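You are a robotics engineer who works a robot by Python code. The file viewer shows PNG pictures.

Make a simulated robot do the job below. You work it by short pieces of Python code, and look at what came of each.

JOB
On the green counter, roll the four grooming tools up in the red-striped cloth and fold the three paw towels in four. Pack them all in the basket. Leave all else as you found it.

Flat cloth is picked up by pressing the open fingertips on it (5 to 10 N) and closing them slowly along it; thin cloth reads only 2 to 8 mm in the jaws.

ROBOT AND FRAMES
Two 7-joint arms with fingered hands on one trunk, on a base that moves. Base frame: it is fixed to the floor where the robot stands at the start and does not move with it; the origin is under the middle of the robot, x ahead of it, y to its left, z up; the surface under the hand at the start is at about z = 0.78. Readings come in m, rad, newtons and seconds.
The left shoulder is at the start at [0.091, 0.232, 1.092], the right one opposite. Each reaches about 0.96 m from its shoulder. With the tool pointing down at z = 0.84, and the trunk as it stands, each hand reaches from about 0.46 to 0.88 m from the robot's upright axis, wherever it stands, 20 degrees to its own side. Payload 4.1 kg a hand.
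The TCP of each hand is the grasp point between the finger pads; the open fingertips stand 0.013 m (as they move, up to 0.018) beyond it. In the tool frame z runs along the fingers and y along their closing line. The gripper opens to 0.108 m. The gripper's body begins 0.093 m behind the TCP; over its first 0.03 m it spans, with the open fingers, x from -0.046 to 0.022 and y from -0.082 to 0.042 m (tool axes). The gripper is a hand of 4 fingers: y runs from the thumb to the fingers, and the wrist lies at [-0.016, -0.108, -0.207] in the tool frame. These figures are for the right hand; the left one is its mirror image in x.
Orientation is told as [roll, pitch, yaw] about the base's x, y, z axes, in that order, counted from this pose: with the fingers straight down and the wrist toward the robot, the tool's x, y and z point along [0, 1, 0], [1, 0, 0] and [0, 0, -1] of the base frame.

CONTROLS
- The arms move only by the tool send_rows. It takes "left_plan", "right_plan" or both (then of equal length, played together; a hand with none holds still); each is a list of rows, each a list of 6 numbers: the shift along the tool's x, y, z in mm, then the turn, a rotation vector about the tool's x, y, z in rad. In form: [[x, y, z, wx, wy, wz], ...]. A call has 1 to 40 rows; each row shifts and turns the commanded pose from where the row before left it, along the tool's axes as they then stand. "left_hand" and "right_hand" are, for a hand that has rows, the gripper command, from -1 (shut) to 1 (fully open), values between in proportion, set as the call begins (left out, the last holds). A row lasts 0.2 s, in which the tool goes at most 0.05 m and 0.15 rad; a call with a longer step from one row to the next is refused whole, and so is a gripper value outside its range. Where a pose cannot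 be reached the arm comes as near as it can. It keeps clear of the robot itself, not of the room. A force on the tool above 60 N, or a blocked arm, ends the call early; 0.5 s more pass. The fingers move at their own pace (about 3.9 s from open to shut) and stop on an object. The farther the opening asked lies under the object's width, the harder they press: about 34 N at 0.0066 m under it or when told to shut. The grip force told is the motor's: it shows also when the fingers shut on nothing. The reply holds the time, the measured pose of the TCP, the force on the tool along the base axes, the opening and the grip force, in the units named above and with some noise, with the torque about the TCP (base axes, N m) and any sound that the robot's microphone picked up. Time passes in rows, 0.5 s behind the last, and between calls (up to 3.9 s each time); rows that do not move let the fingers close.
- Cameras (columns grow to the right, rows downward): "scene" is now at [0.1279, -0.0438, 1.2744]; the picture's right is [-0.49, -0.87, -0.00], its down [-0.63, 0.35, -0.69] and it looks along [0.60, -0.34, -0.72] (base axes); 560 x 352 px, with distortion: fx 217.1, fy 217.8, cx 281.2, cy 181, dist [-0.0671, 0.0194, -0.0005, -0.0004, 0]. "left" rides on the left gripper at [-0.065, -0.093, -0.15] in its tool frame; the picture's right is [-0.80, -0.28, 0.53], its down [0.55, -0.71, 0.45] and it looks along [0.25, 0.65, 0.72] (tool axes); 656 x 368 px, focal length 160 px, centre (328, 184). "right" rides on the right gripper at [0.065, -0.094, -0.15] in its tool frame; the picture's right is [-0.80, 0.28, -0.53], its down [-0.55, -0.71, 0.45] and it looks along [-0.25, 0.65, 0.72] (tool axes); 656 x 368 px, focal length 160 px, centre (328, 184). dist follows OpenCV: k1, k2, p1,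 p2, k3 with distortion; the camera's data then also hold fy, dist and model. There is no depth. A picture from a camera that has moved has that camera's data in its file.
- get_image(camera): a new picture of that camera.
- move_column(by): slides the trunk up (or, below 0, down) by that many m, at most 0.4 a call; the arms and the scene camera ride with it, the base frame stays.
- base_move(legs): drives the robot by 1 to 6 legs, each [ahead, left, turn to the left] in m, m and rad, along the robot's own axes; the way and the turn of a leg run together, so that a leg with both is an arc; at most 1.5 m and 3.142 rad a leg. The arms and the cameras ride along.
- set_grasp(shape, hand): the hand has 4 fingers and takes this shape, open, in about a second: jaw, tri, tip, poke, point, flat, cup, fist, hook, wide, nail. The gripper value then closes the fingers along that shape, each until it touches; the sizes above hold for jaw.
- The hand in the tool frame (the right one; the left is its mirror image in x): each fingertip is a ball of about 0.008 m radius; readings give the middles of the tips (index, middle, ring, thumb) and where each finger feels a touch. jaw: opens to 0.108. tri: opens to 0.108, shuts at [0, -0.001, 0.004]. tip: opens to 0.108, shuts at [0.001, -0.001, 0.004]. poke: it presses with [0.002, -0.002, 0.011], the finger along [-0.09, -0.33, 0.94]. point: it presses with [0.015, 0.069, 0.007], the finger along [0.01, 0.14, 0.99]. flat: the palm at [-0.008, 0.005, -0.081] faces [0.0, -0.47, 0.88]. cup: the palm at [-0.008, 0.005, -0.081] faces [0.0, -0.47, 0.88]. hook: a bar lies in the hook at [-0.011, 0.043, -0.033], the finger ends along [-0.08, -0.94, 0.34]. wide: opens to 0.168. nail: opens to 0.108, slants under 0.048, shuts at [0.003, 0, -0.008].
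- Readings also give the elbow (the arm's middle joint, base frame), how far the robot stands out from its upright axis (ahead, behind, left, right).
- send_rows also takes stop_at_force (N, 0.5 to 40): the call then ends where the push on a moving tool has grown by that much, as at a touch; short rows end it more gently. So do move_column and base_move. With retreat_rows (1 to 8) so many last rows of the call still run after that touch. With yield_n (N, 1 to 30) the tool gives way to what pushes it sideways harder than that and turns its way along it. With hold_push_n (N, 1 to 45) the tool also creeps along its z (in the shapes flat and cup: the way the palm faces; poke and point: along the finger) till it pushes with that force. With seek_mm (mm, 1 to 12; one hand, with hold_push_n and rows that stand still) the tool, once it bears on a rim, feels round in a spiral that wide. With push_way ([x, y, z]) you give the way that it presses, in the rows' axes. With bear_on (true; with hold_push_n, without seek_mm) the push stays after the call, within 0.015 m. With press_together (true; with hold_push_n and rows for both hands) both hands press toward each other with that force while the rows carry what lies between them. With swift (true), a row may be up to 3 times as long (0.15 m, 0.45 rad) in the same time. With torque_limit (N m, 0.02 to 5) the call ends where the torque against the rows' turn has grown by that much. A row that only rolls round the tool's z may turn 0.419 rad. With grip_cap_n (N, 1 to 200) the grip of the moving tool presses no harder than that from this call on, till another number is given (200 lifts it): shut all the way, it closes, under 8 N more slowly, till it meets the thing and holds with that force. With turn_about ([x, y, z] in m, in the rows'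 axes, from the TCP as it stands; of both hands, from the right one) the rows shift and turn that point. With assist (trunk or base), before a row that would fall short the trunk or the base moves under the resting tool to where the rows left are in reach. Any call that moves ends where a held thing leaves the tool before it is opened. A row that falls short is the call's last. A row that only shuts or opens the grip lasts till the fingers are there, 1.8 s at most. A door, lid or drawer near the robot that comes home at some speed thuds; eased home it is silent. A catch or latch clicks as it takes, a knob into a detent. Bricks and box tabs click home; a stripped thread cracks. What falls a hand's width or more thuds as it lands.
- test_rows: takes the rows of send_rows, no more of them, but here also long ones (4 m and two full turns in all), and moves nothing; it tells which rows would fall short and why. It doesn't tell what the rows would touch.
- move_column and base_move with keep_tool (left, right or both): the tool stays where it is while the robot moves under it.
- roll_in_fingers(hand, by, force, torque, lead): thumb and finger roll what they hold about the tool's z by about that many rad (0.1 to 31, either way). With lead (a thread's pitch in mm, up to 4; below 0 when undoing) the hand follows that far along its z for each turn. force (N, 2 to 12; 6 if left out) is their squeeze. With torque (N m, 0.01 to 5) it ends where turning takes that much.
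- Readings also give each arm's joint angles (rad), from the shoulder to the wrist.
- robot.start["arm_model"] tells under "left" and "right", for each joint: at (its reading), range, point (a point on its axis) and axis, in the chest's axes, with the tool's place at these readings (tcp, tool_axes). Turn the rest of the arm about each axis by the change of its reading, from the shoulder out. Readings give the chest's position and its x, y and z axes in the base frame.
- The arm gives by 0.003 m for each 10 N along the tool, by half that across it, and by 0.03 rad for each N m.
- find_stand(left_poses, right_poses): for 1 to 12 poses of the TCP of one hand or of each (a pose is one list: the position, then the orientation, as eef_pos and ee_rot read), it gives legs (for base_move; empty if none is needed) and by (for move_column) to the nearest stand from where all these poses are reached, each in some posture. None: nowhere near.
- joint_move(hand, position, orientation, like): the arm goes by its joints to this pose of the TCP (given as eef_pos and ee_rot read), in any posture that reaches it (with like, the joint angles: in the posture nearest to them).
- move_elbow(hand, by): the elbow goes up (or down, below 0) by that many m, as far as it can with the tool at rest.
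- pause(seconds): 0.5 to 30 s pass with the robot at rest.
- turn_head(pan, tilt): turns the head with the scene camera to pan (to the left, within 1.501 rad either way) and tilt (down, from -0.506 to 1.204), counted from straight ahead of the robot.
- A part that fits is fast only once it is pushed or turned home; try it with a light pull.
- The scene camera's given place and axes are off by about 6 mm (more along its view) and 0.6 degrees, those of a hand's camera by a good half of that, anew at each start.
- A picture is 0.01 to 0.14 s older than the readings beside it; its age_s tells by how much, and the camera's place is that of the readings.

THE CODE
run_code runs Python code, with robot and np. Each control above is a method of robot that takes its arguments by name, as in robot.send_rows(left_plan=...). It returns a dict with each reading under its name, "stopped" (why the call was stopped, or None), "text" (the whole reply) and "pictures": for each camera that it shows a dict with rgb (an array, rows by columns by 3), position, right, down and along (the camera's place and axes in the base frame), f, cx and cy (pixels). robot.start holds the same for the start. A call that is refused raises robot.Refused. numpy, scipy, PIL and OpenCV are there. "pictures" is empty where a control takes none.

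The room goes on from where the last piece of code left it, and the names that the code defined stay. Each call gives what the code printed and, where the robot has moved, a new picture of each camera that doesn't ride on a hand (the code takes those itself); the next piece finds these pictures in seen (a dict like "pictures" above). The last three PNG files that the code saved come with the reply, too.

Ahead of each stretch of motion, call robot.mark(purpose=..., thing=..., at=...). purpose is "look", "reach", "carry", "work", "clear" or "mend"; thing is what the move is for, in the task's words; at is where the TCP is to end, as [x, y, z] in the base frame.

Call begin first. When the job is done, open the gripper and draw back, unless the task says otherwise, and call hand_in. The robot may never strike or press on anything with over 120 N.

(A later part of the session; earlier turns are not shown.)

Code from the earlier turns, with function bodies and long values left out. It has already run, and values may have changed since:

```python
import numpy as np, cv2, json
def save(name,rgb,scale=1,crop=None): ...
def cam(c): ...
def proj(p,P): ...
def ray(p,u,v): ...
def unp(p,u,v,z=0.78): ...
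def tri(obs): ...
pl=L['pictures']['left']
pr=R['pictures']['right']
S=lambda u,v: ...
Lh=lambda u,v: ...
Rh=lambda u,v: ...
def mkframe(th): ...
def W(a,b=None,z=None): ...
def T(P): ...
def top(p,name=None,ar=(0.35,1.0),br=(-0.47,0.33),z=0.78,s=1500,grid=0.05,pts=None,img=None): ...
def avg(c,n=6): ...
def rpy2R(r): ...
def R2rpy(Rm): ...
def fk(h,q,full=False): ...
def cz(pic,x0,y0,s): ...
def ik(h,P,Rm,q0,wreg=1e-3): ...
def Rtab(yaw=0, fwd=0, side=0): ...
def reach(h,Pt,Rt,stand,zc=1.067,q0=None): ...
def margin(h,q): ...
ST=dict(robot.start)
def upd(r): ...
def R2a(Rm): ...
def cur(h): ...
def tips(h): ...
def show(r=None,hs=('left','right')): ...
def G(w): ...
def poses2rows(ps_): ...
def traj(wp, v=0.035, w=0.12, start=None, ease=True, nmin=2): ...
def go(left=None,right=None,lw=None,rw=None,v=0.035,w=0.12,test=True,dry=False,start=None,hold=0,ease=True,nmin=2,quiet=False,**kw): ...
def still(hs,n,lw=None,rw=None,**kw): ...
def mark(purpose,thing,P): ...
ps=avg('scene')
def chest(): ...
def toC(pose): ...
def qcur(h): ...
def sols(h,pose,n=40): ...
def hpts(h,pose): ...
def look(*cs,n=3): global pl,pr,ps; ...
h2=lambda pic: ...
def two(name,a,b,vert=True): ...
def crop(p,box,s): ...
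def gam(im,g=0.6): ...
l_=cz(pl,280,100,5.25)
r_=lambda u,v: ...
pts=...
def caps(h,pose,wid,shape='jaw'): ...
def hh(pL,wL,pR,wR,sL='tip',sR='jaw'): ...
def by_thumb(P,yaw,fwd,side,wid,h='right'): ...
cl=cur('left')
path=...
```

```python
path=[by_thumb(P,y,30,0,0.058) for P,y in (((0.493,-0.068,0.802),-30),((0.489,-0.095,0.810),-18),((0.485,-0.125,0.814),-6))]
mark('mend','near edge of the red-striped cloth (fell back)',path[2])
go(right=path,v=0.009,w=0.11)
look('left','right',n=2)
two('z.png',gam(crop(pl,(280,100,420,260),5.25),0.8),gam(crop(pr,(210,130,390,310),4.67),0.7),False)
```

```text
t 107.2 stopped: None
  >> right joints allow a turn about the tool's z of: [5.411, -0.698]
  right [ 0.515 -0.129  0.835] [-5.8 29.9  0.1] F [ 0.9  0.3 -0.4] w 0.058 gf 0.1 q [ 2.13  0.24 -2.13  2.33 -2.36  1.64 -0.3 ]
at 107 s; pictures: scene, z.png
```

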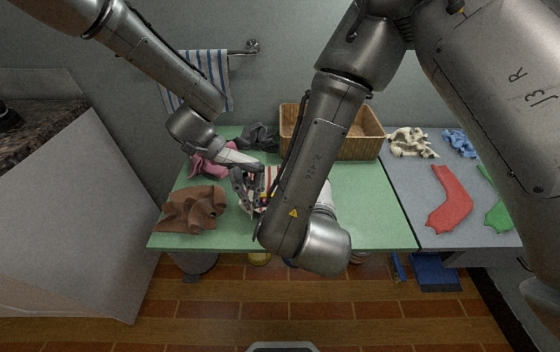

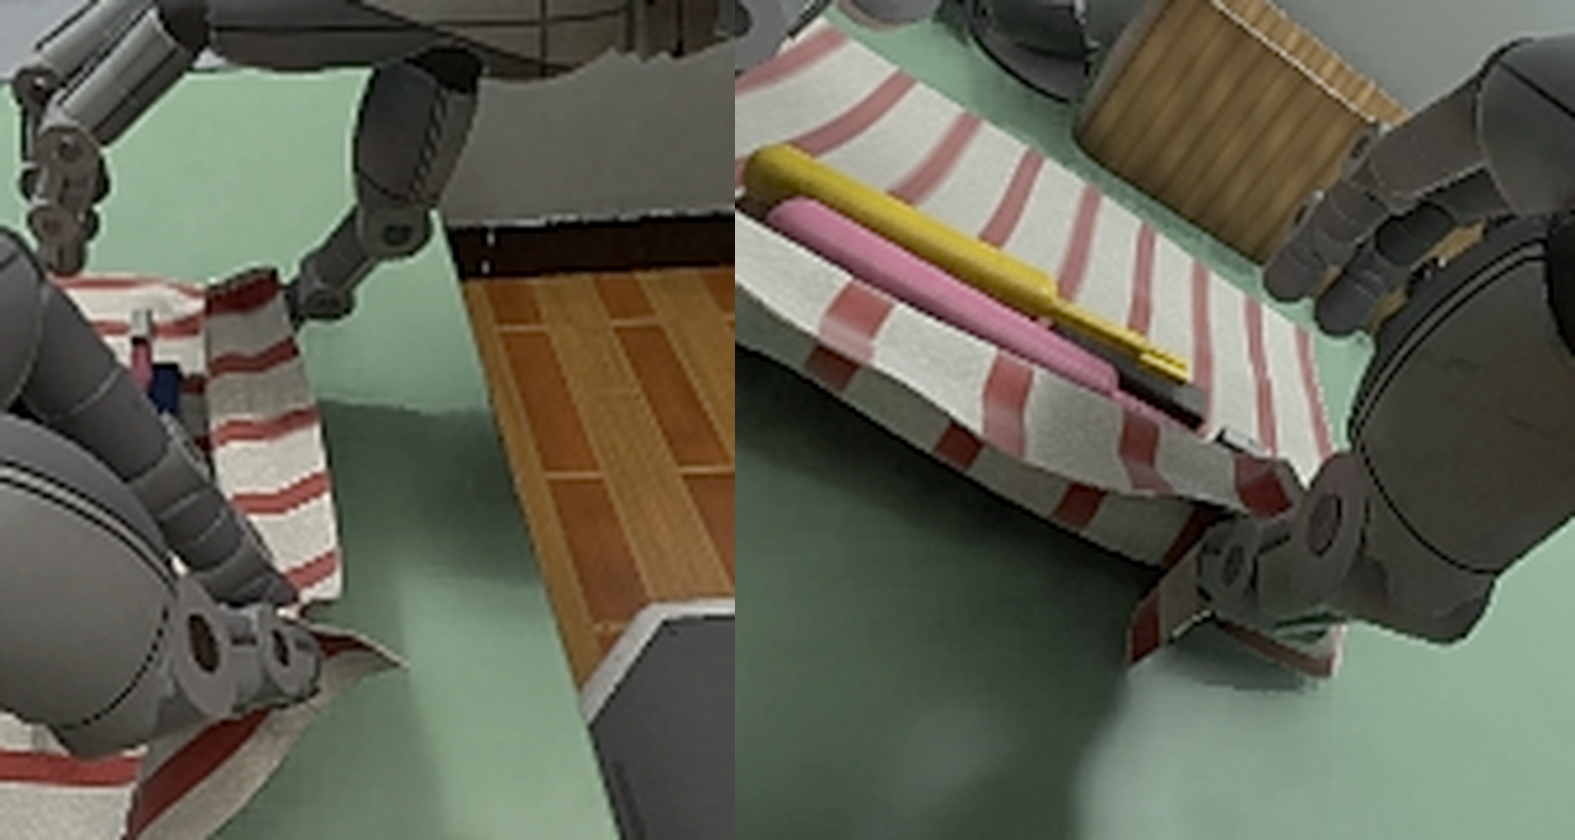

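```python
path=[by_thumb(P,y,30,0,0.058) for P,y in (((0.490,-0.14,0.814),-3),((0.492,-0.165,0.815),0))]
mark('mend','near edge of the red-striped cloth (fell back)',path[1])
go(right=path,v=0.008,w=0.11)
look('left','right',n=2)
two('z.png',gam(crop(pl,(280,100,420,260),5.25),0.8),gam(crop(pr,(210,130,390,310),4.67),0.7),False)
```

```text
t 109.1 stopped: None
  >> right joints allow a turn about the tool's z of: [5.76, -0.349]
  right [ 0.522 -0.165  0.836] [-0.5 30.   0.3] F [-1.2  0.3 -0.6] w 0.058 gf 0.1 q [ 2.13  0.32 -2.26  2.43 -2.56  1.62 -0.27]
at 109 s; pictures: scene, z.png
```

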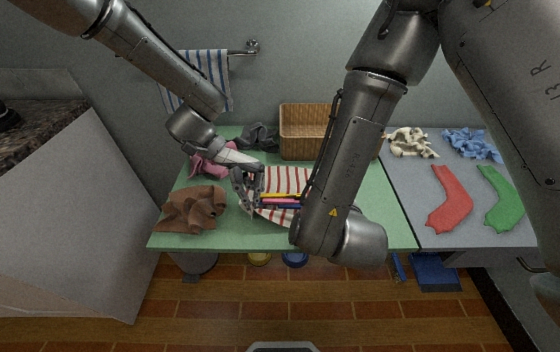

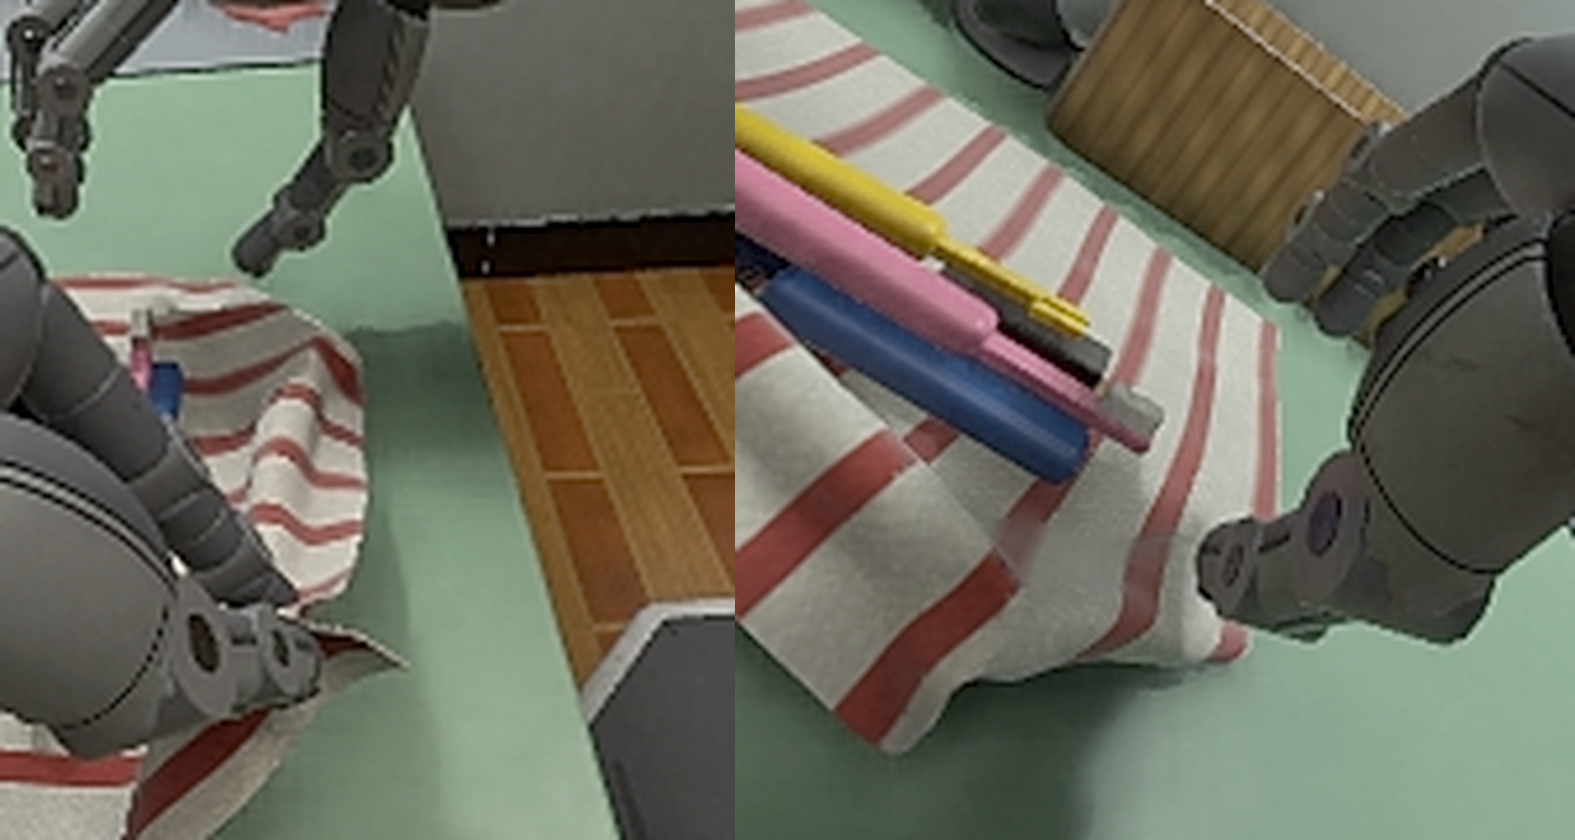

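```python
look('left','right','scene',n=3)
two('z.png',gam(crop(pl,(305,145,375,225),10),0.8),gam(crop(pr,(100,130,340,330),4),0.7),False); save('s.png',ps['rgb'],12,(225,180,330,240))
```

```text
at 109 s; pictures: z.png, s.png
```

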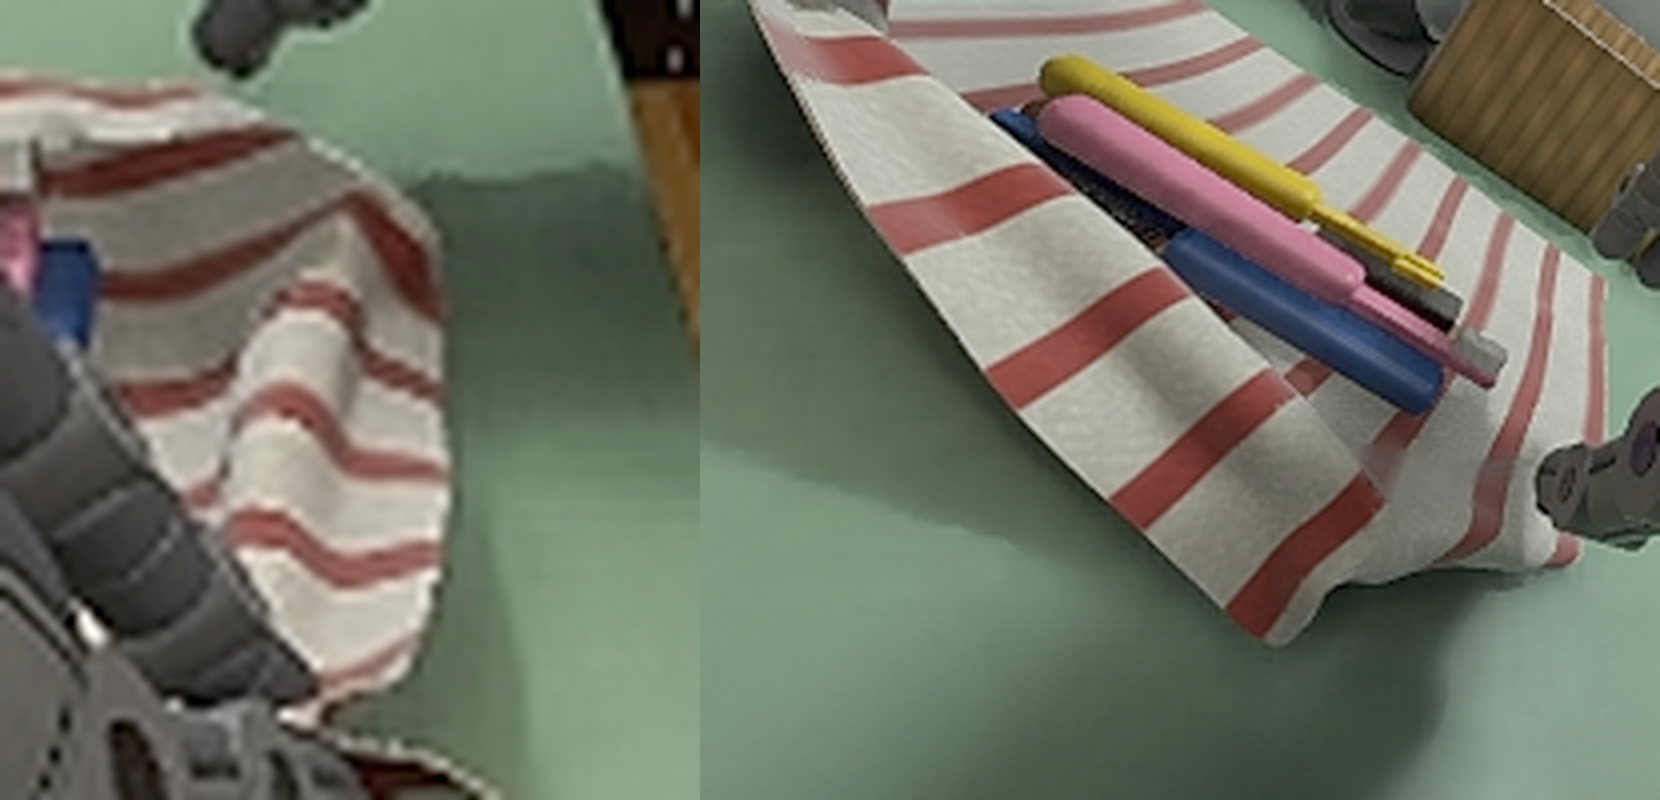

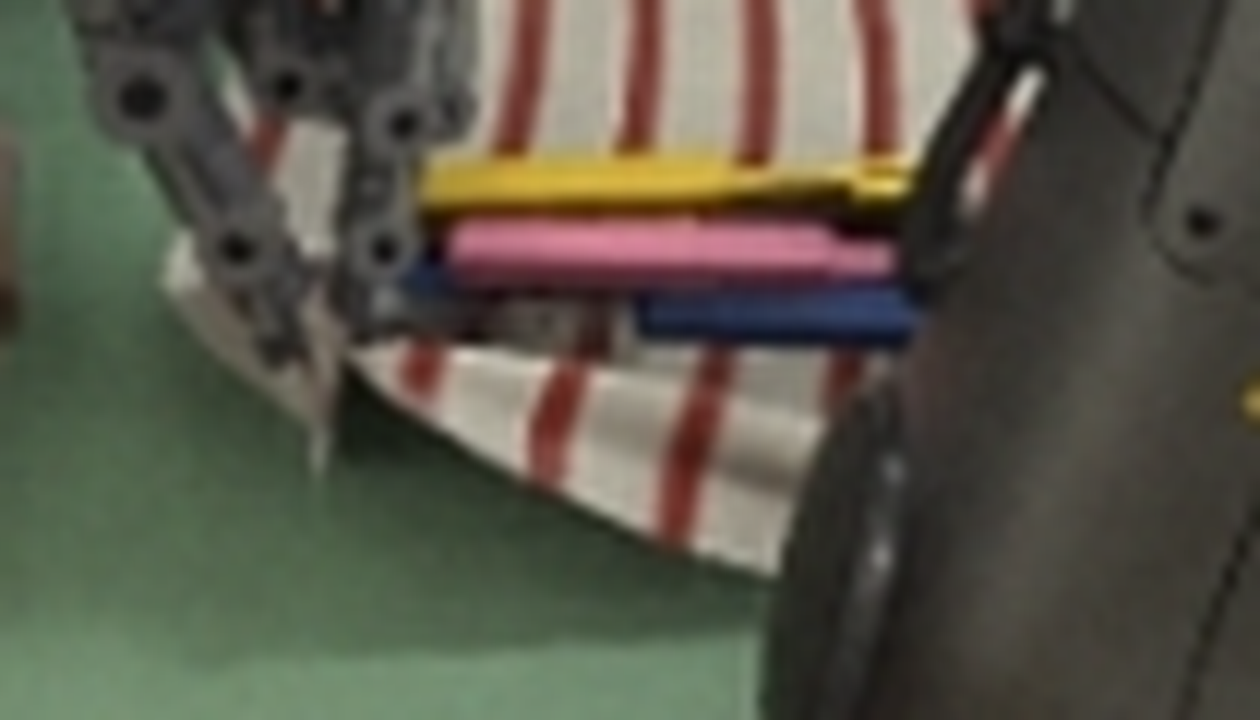

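```python
l_=cz(pl,305,145,10);r_=lambda u,v:cz(pr,100,130,4)(u-700,v)
pts=dict(e3=[l_(415,640),r_(800,70)],e4=[l_(440,560),r_(886,230)],e5=[l_(447,472),r_(1005,390)],e6=[l_(442,392),r_(1127,515)],e7=[l_(440,305),r_(1247,625)],c5=[l_(275,395),r_(1175,283)],c6=[l_(310,290),r_(1285,385)])
for k,o in pts.items():
    P,e=tri(o);print(k,T(P).round(3),np.abs(e).max())
```

```text
e3 [ 0.472 -0.01   0.833] 3.3
e4 [ 0.466 -0.032  0.818] 3.5
e5 [ 0.461 -0.059  0.803] 3.5
e6 [ 0.458 -0.087  0.791] 3.1
e7 [ 0.455 -0.117  0.782] 3.2
c5 [ 0.488 -0.067  0.816] 1.9
c6 [ 0.482 -0.096  0.811] 0.6
at 109 s; pictures: none, as the robot has not moved
```

```python
path=[by_thumb(P,y,30,0,0.058) for P,y in (((0.465,-0.145,0.824),-4),((0.443,-0.09,0.812),-16),((0.444,-0.05,0.795),-28),((0.458,-0.044,0.7925),-33),((0.481,-0.056,0.7925),-33),((0.481,-0.072,0.802),-28),((0.481,-0.095,0.810),-18),((0.482,-0.116,0.813),-8))]
for q in path: print(q.round(3),hh(cur('left'),0,q,0.058))
mark('mend','near edge of the red-striped cloth (slipped off)',path[-1])
go(right=path,v=[0.02,0.02,0.015,0.009,0.009,0.009,0.009,0.009],w=0.11)
look('left','right',n=2)
two('z.png',gam(crop(pl,(280,100,420,260),5.25),0.8),gam(crop(pr,(210,130,390,310),4.67),0.7),False)
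```

```text
[ 0.495 -0.147  0.845 -4.    30.     0.   ] (np.float64(0.1021), np.int64(3), np.int64(3))
[  0.472  -0.098   0.833 -16.     30.      0.   ] (np.float64(0.0621), np.int64(0), np.int64(1))
[  0.471  -0.064   0.816 -28.     30.      0.   ] (np.float64(0.0318), np.int64(0), np.int64(0))
[  0.484  -0.061   0.814 -33.     30.      0.   ] (np.float64(0.0228), np.int64(0), np.int64(0))
[  0.507  -0.073   0.814 -33.     30.      0.   ] (np.float64(0.0172), np.int64(0), np.int64(3))
[  0.508  -0.086   0.823 -28.     30.      0.   ] (np.float64(0.0323), np.int64(0), np.int64(3))
[  0.51   -0.104   0.831 -18.     30.      0.   ] (np.float64(0.052), np.int64(3), np.int64(3))
[ 0.512 -0.12   0.834 -8.    30.     0.   ] (np.float64(0.069), np.int64(3), np.int64(3))
t 113.7 stopped: None
  >> right joints allow a turn about the tool's z of: [4.538, -0.698]
  right [ 0.512 -0.12   0.834] [-7.4 30.1 -0.3] F [-0.   0.3 -0.5] w 0.058 gf 0.1 q [ 2.12  0.23 -2.1   2.29 -2.31  1.67 -0.32]
at 114 s; pictures: scene, z.png
```

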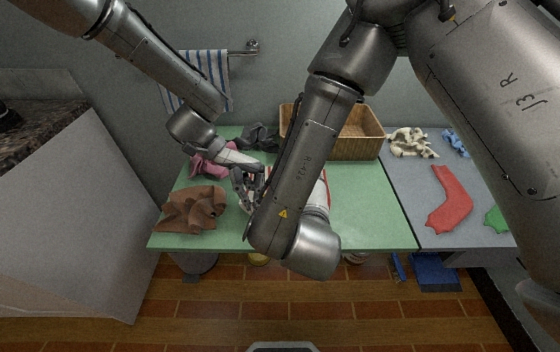

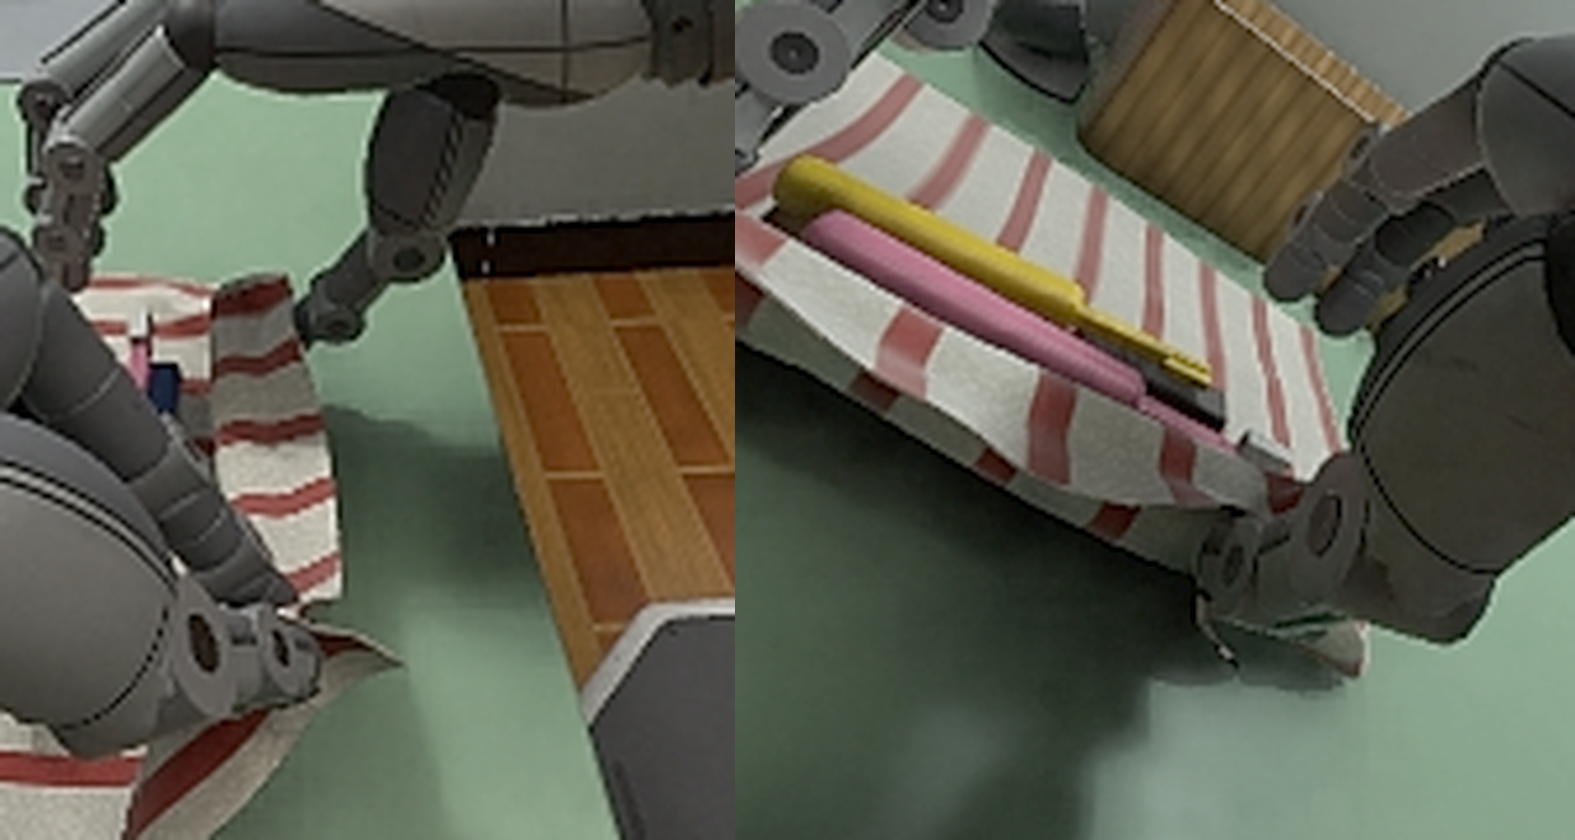

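```python
mark('mend','near edge of the red-striped cloth (slipped off)',(0.492,-0.117,0.818))
row=[[0,-2.9,0.4,0,0,0]]*9+[[0.]*6]*3
r=upd(robot.send_rows(right_plan=row,right_hand=-1,grip_cap_n=15)); show(r); print(ST['right_fingertips'])
look('left','right',n=2)
two('z.png',gam(crop(pl,(280,100,420,260),5.25),0.8),gam(crop(pr,(210,130,390,310),4.67),0.7),False)
```

```text
t 116.6 stopped: None
  >> left_mean force: [-1.45, -2.22, -0.88] | right_mean force: [0.48, -0.34, 0.32] | right joints allow a turn about the tool's z of: [5.236, -0.524]
  left [0.494 0.005 0.843] [-75.   -0.  -29.9] F [-0.3 -2.5 -0.9] w 0.0 gf 20.4 q [ 2.15  0.65 -2.52  1.75 -2.57 -0.78 -1.47]
  right [ 0.492 -0.117  0.818] [-7.5 30.1 -0.3] F [ 0.6 -0.1  0.3] w 0.0 gf 15.4 q [ 2.07  0.17 -2.09  2.3  -2.3   1.74 -0.27]
[[0.0104, 0.0021, 0.0037], [-0.0093, 0.0012, 0.0043], [-0.0271, 0.0008, 0.0012], [0.0012, -0.0087, 0.0039]]
at 117 s; pictures: scene, z.png
```

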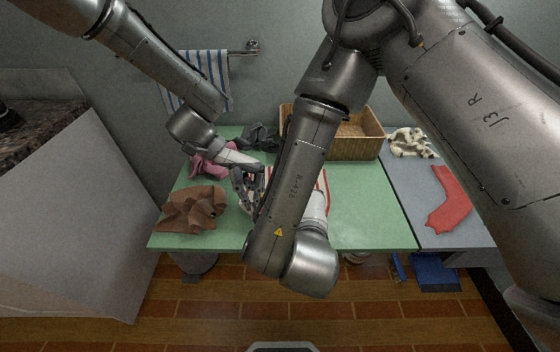

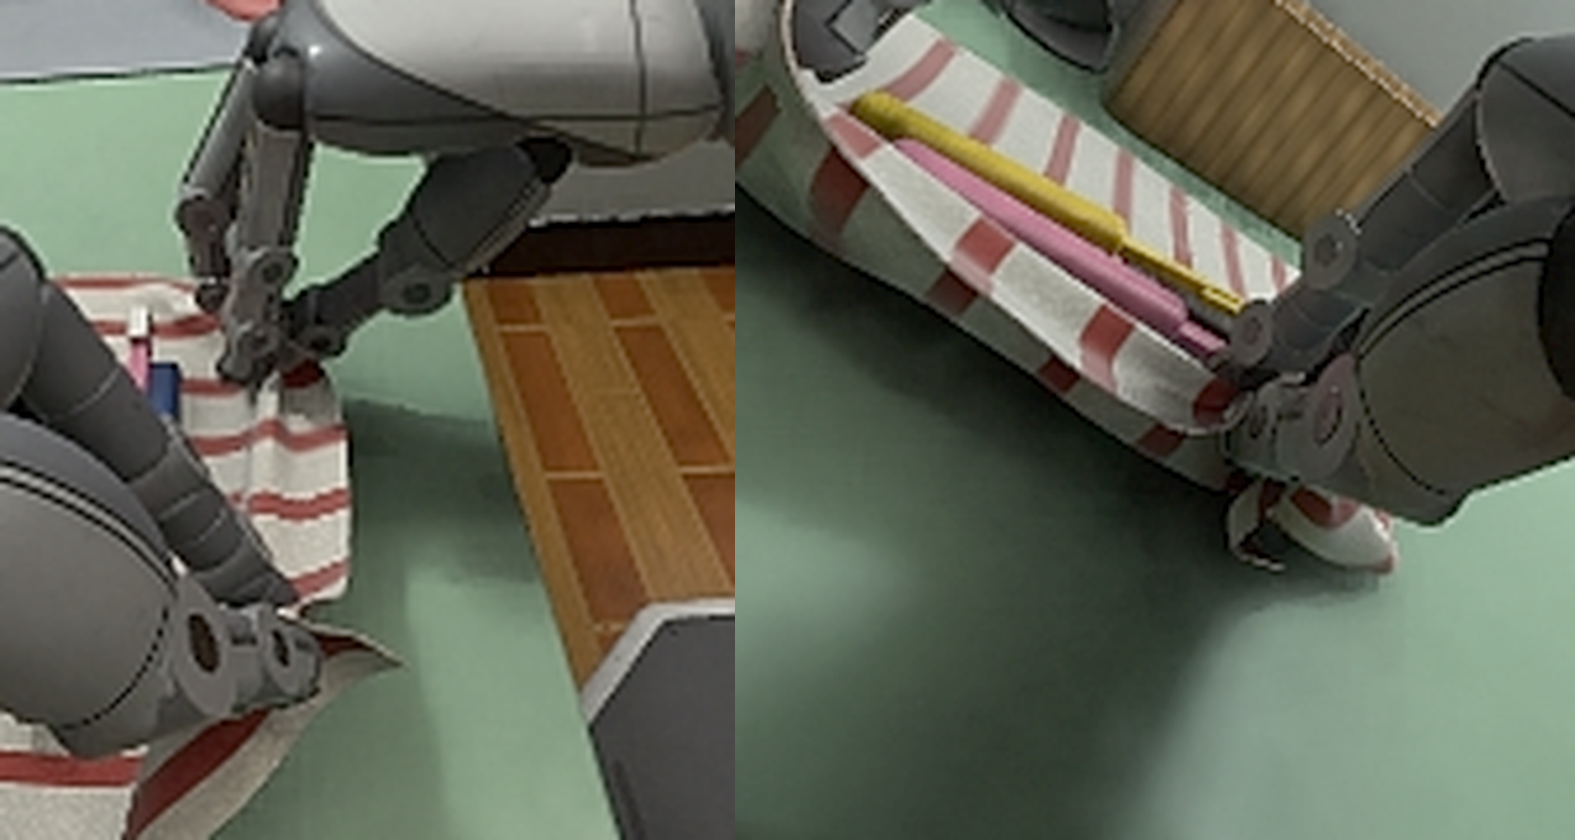

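```python
Lp=[[0.505,0.005,0.848,-75,0,-31],[0.527,0.006,0.848,-75,0,-35],[0.549,0.007,0.840,-75,0,-41],[0.566,0.008,0.828,-75,0,-46]]
Rp=[[0.498,-0.118,0.843,-4,14,0],[0.525,-0.119,0.853,0,-10,0],[0.556,-0.120,0.840,0,-33,0],[0.574,-0.121,0.818,0,-50,0]]
for a,b in zip(Lp,Rp): print(hh(a,0,b,0))
mark('work','roll the red-striped cloth over the tools',Rp[-1])
go(left=Lp,right=Rp,v=0.009,w=0.11)
look('left','right','scene',n=2)
two('z.png',gam(crop(pl,(260,100,420,280),5),0.8),gam(crop(pr,(210,110,390,310),4.5),0.7),False); save('s.png',ps['rgb'],7,(200,140,360,250))
```

```text
(np.float64(0.0712), np.int64(3), np.int64(3))
(np.float64(0.0664), np.int64(3), np.int64(3))
(np.float64(0.0733), np.int64(3), np.int64(3))
(np.float64(0.071), np.int64(3), np.int64(17))
t 120.5 stopped: None
  >> left joints allow a turn about the tool's z of: [1.047, -0.873] | right joints allow a turn about the tool's z of: [1.396, -0.524]
  left [0.566 0.007 0.828] [-75.1  -0.2 -45.9] F [-1.6 -4.3 -0.4] w 0.0 gf 19.9 q [ 1.9   0.55 -2.46  1.26 -2.64 -1.22 -1.21]
  right [ 0.573 -0.121  0.818] [  0.4 -49.9   0.4] F [0.7 2.2 1.8] w 0.0 gf 15.0 q [ 1.78  0.64 -2.02  1.31 -0.88  1.2  -2.43]
at 121 s; pictures: scene, z.png, s.png
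```

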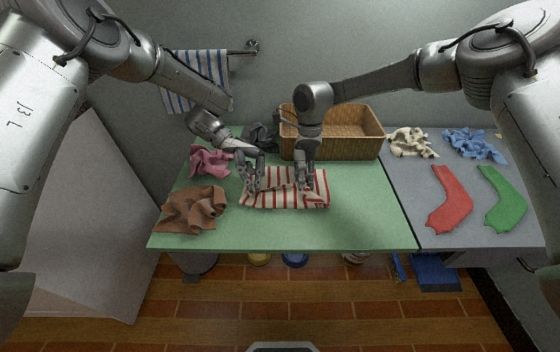

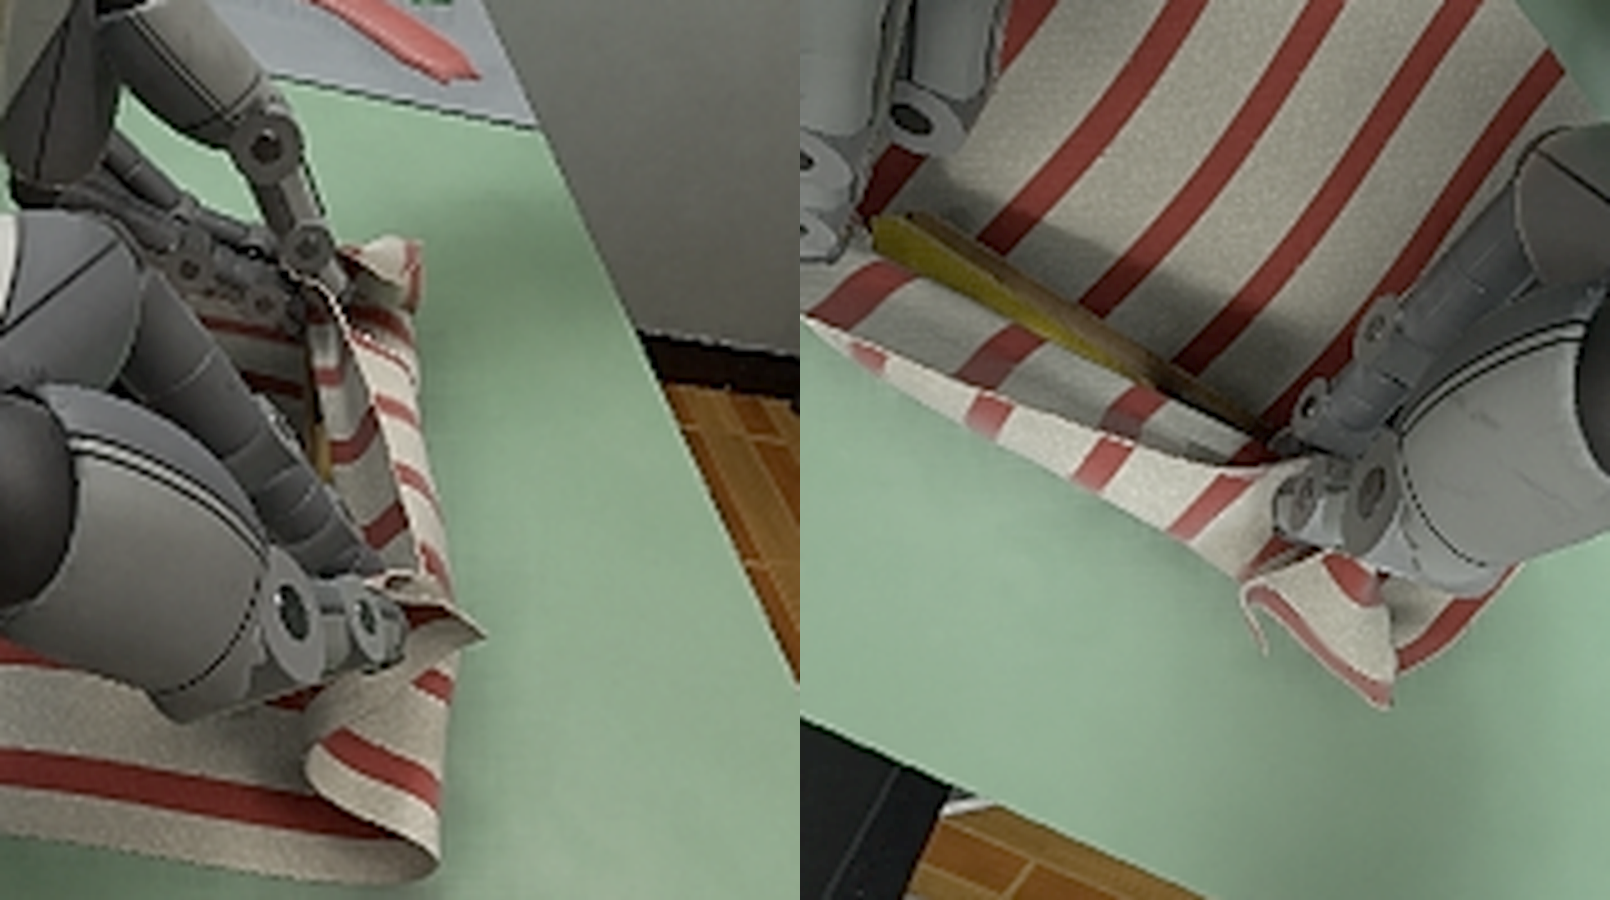

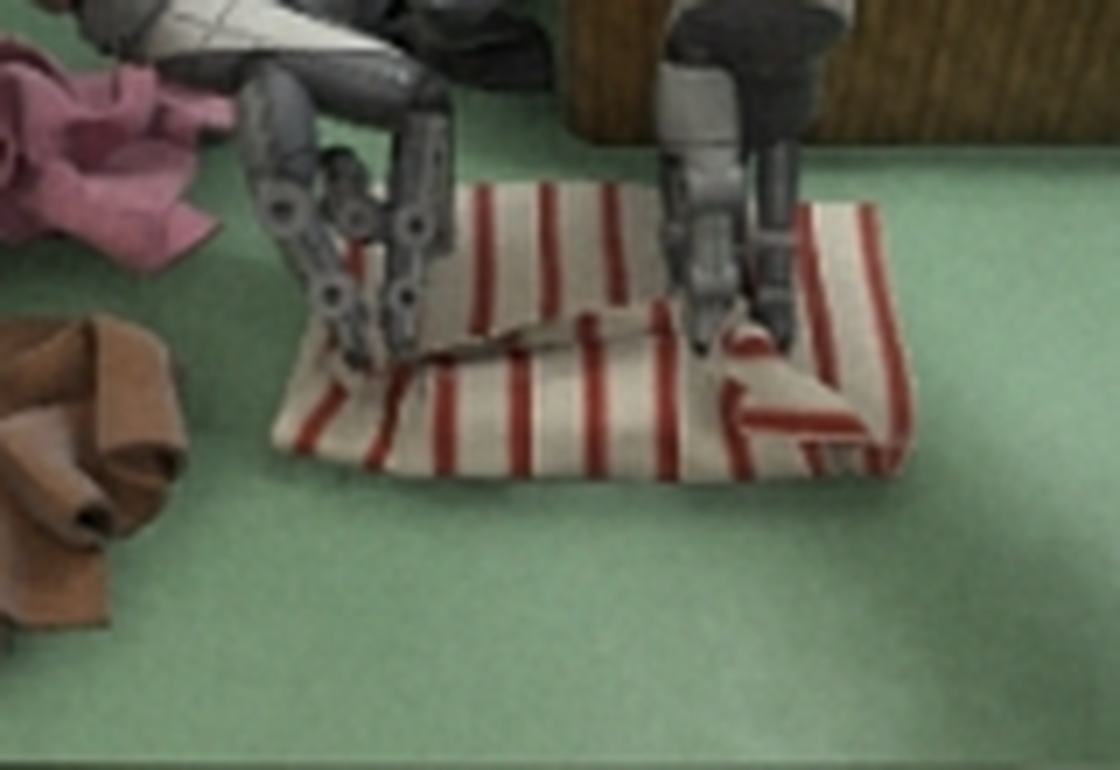

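```python
Lp=[[0.572,0.011,0.824,-75,0,-47],[0.577,0.014,0.815,-75,0,-48]]
Rp=[[0.577,-0.119,0.810,0,-53,0],[0.577,-0.117,0.801,0,-56,0]]
mark('work','roll the red-striped cloth over the tools',Rp[-1])
go(left=Lp,right=Rp,v=0.005,w=0.08)
look('left','right','scene',n=2)
two('z.png',gam(crop(pl,(260,100,420,280),5),0.8),gam(crop(pr,(210,110,390,310),4.5),0.7),False); save('s.png',ps['rgb'],7,(200,140,360,250))
```

```text
t 122.2 stopped: None
  >> right_touch: [-, -, -, [0.0013, -0.0053, 0.0099]] | left joints allow a turn about the tool's z of: [0.873, -0.873] | right joints allow a turn about the tool's z of: [1.222, -0.524]
  left [0.577 0.014 0.816] [-74.7   0.3 -48.3] F [-2.  -4.6  1.1] w 0.0 gf 20.0 q [ 1.83  0.53 -2.45  1.16 -2.65 -1.29 -1.18]
  right [ 0.578 -0.117  0.803] [ -0.5 -56.1  -0.5] F [-1.2  0.8  8.3] w 0.0 gf 14.4 q [ 1.71  0.57 -2.02  1.16 -0.82  1.31 -2.5 ]
at 123 s; pictures: scene, z.png, s.png
```

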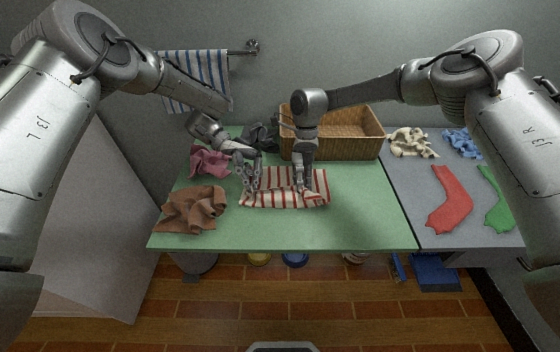

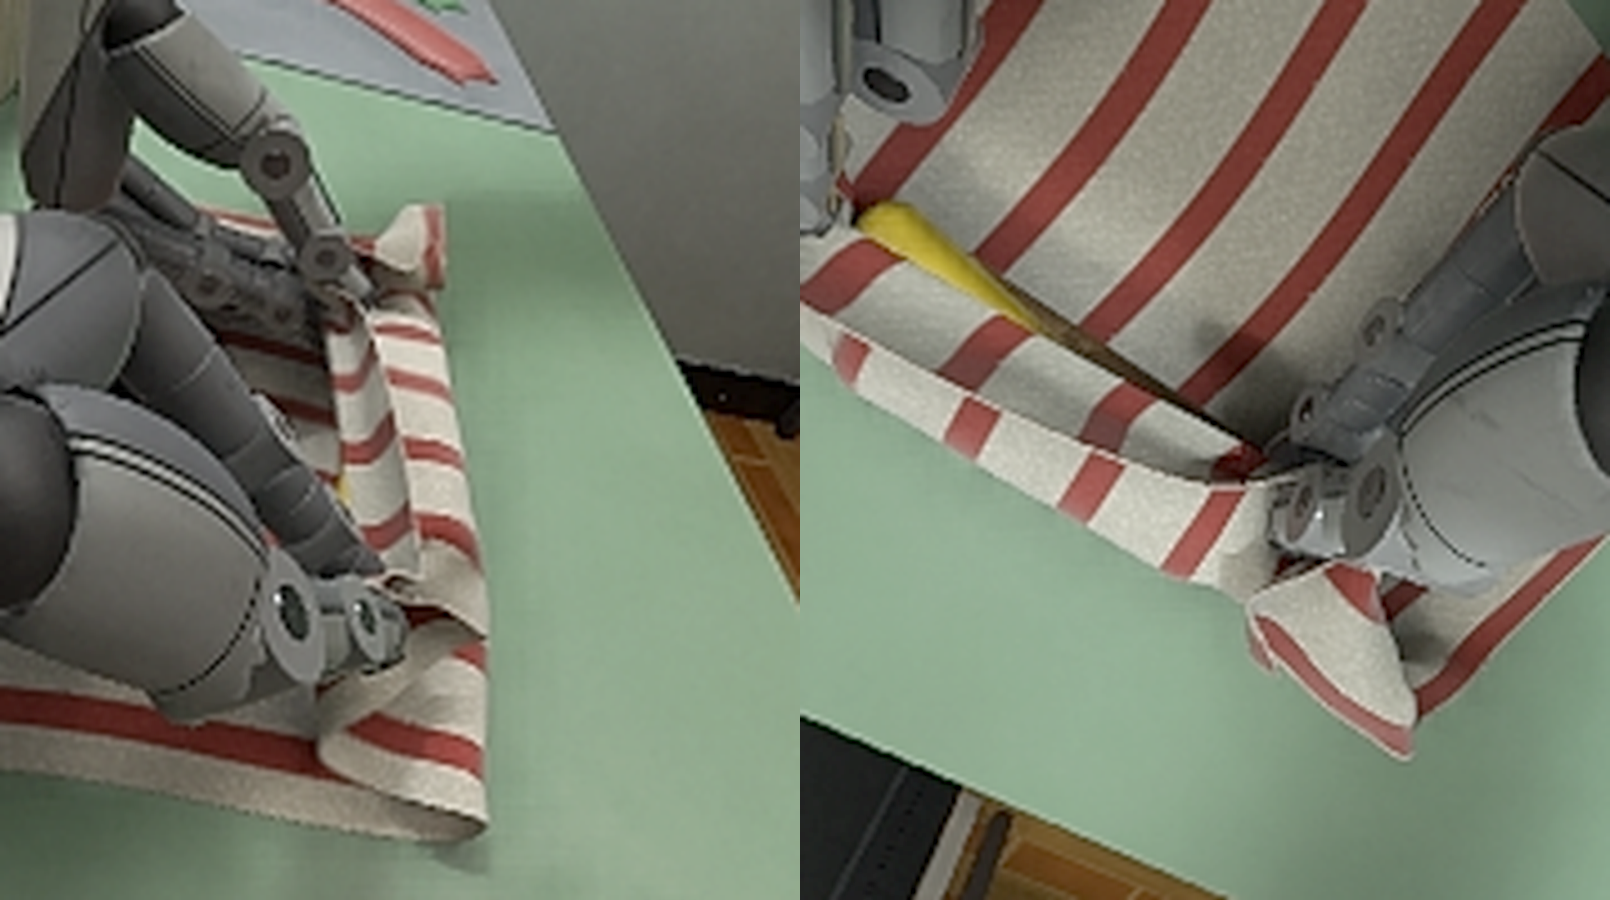

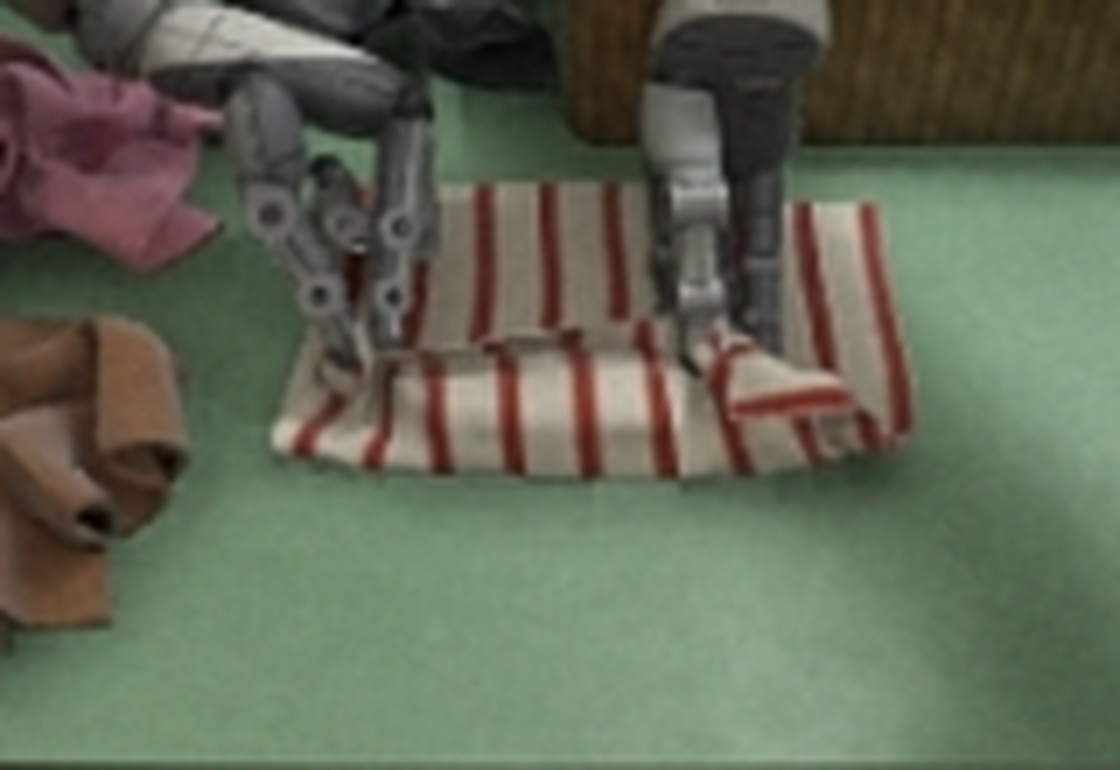

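```python
look('left','right','scene',n=3)
two('z.png',gam(crop(pr,(150,120,350,290),7),0.8),gam(crop(pl,(290,130,380,240),7),0.8))
r_=lambda u,v:cz(pr,210,110,4.5)(u-800,v); l_=cz(pl,260,100,5); s_=cz(ps,200,140,7)
for k,o in dict(e6=[r_(1225,490),l_(355,310),s_(645,322)],e5=[r_(1105,458),l_(378,365),s_(572,330)],e4=[r_(985,400),l_(392,430),s_(505,340)],root5=[s_(590,475),l_(455,390)]).items():
    P,e=tri(o);print(k,T(P).round(3),np.abs(e).max())
print(T(unp(pr,*r_(880,208)[1:],0.795)),T(unp(pr,*r_(1080,340)[1:],0.783)),T(unp(pr,*r_(1180,402)[1:],0.783)))
```

```text
e6 [ 0.572 -0.094  0.819] 3.0
e5 [ 0.566 -0.065  0.821] 2.3
e4 [ 0.563 -0.038  0.82 ] 2.7
root5 [ 0.526 -0.08   0.792] 4.0
[0.573 0.006 0.795] [ 0.566 -0.045  0.783] [ 0.566 -0.076  0.783]
at 123 s; pictures: z.png
```

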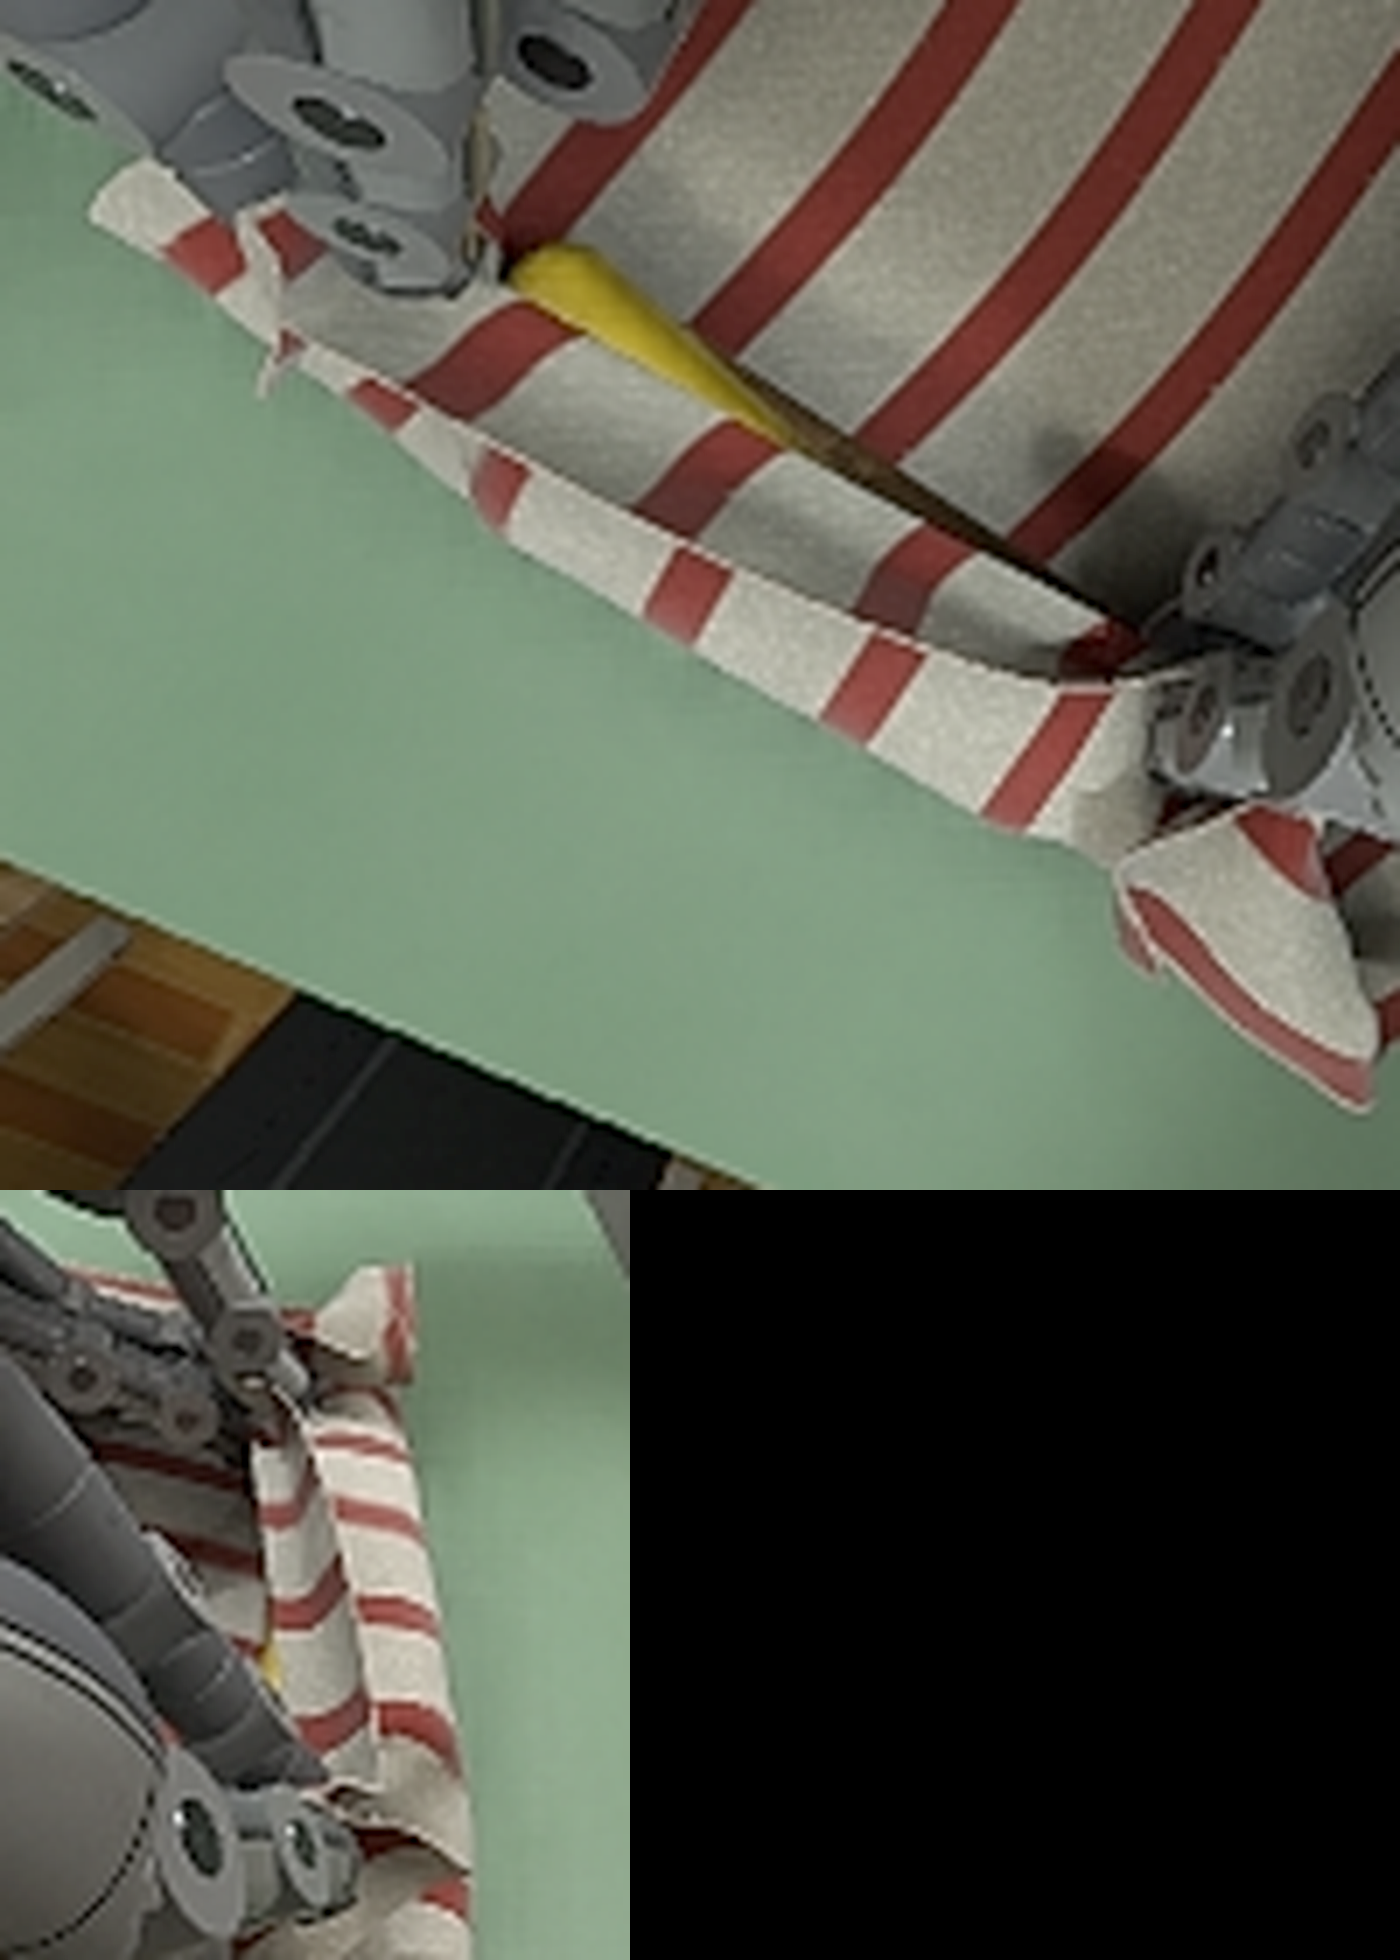

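```python
path=[by_thumb(P,0,f,0,w) for P,f,w in (((0.567,-0.116,0.816),-46,0.009),((0.564,-0.114,0.820),-33,0.021),((0.560,-0.111,0.821),-20,0.030),((0.556,-0.108,0.822),-12,0.030))]
for q in path: print(q.round(3),hh(cur('left'),0,q,0.03))
mark('work','roll the red-striped cloth over the tools',path[-1])
go(right=path,rw=0.03,v=0.01,w=0.115,ease=False)
look('left','right','scene',n=2)
two('z.png',gam(crop(pl,(260,100,420,280),5),0.8),gam(crop(pr,(180,110,390,310),4.5),0.7),False); save('s.png',ps['rgb'],7,(200,140,360,250))
```

```text
[  0.578  -0.116   0.809   0.    -46.      0.   ] (np.float64(0.0802), np.int64(3), np.int64(3))
[  0.581  -0.114   0.812   0.    -33.      0.   ] (np.float64(0.0756), np.int64(3), np.int64(3))
[  0.583  -0.111   0.816   0.    -20.      0.   ] (np.float64(0.071), np.int64(3), np.int64(3))
[  0.579  -0.108   0.82    0.    -12.      0.   ] (np.float64(0.0701), np.int64(3), np.int64(3))
t 125.1 stopped: None
  >> right joints allow a turn about the tool's z of: [6.283, -0.873]
  right [ 0.579 -0.109  0.819] [  0.1 -11.8  -0. ] F [0.8 0.8 0.3] w 0.0299 gf 0.1 q [ 2.09  0.62 -2.18  1.79 -1.61  0.71 -1.56]
at 125 s; pictures: scene, z.png, s.png
```

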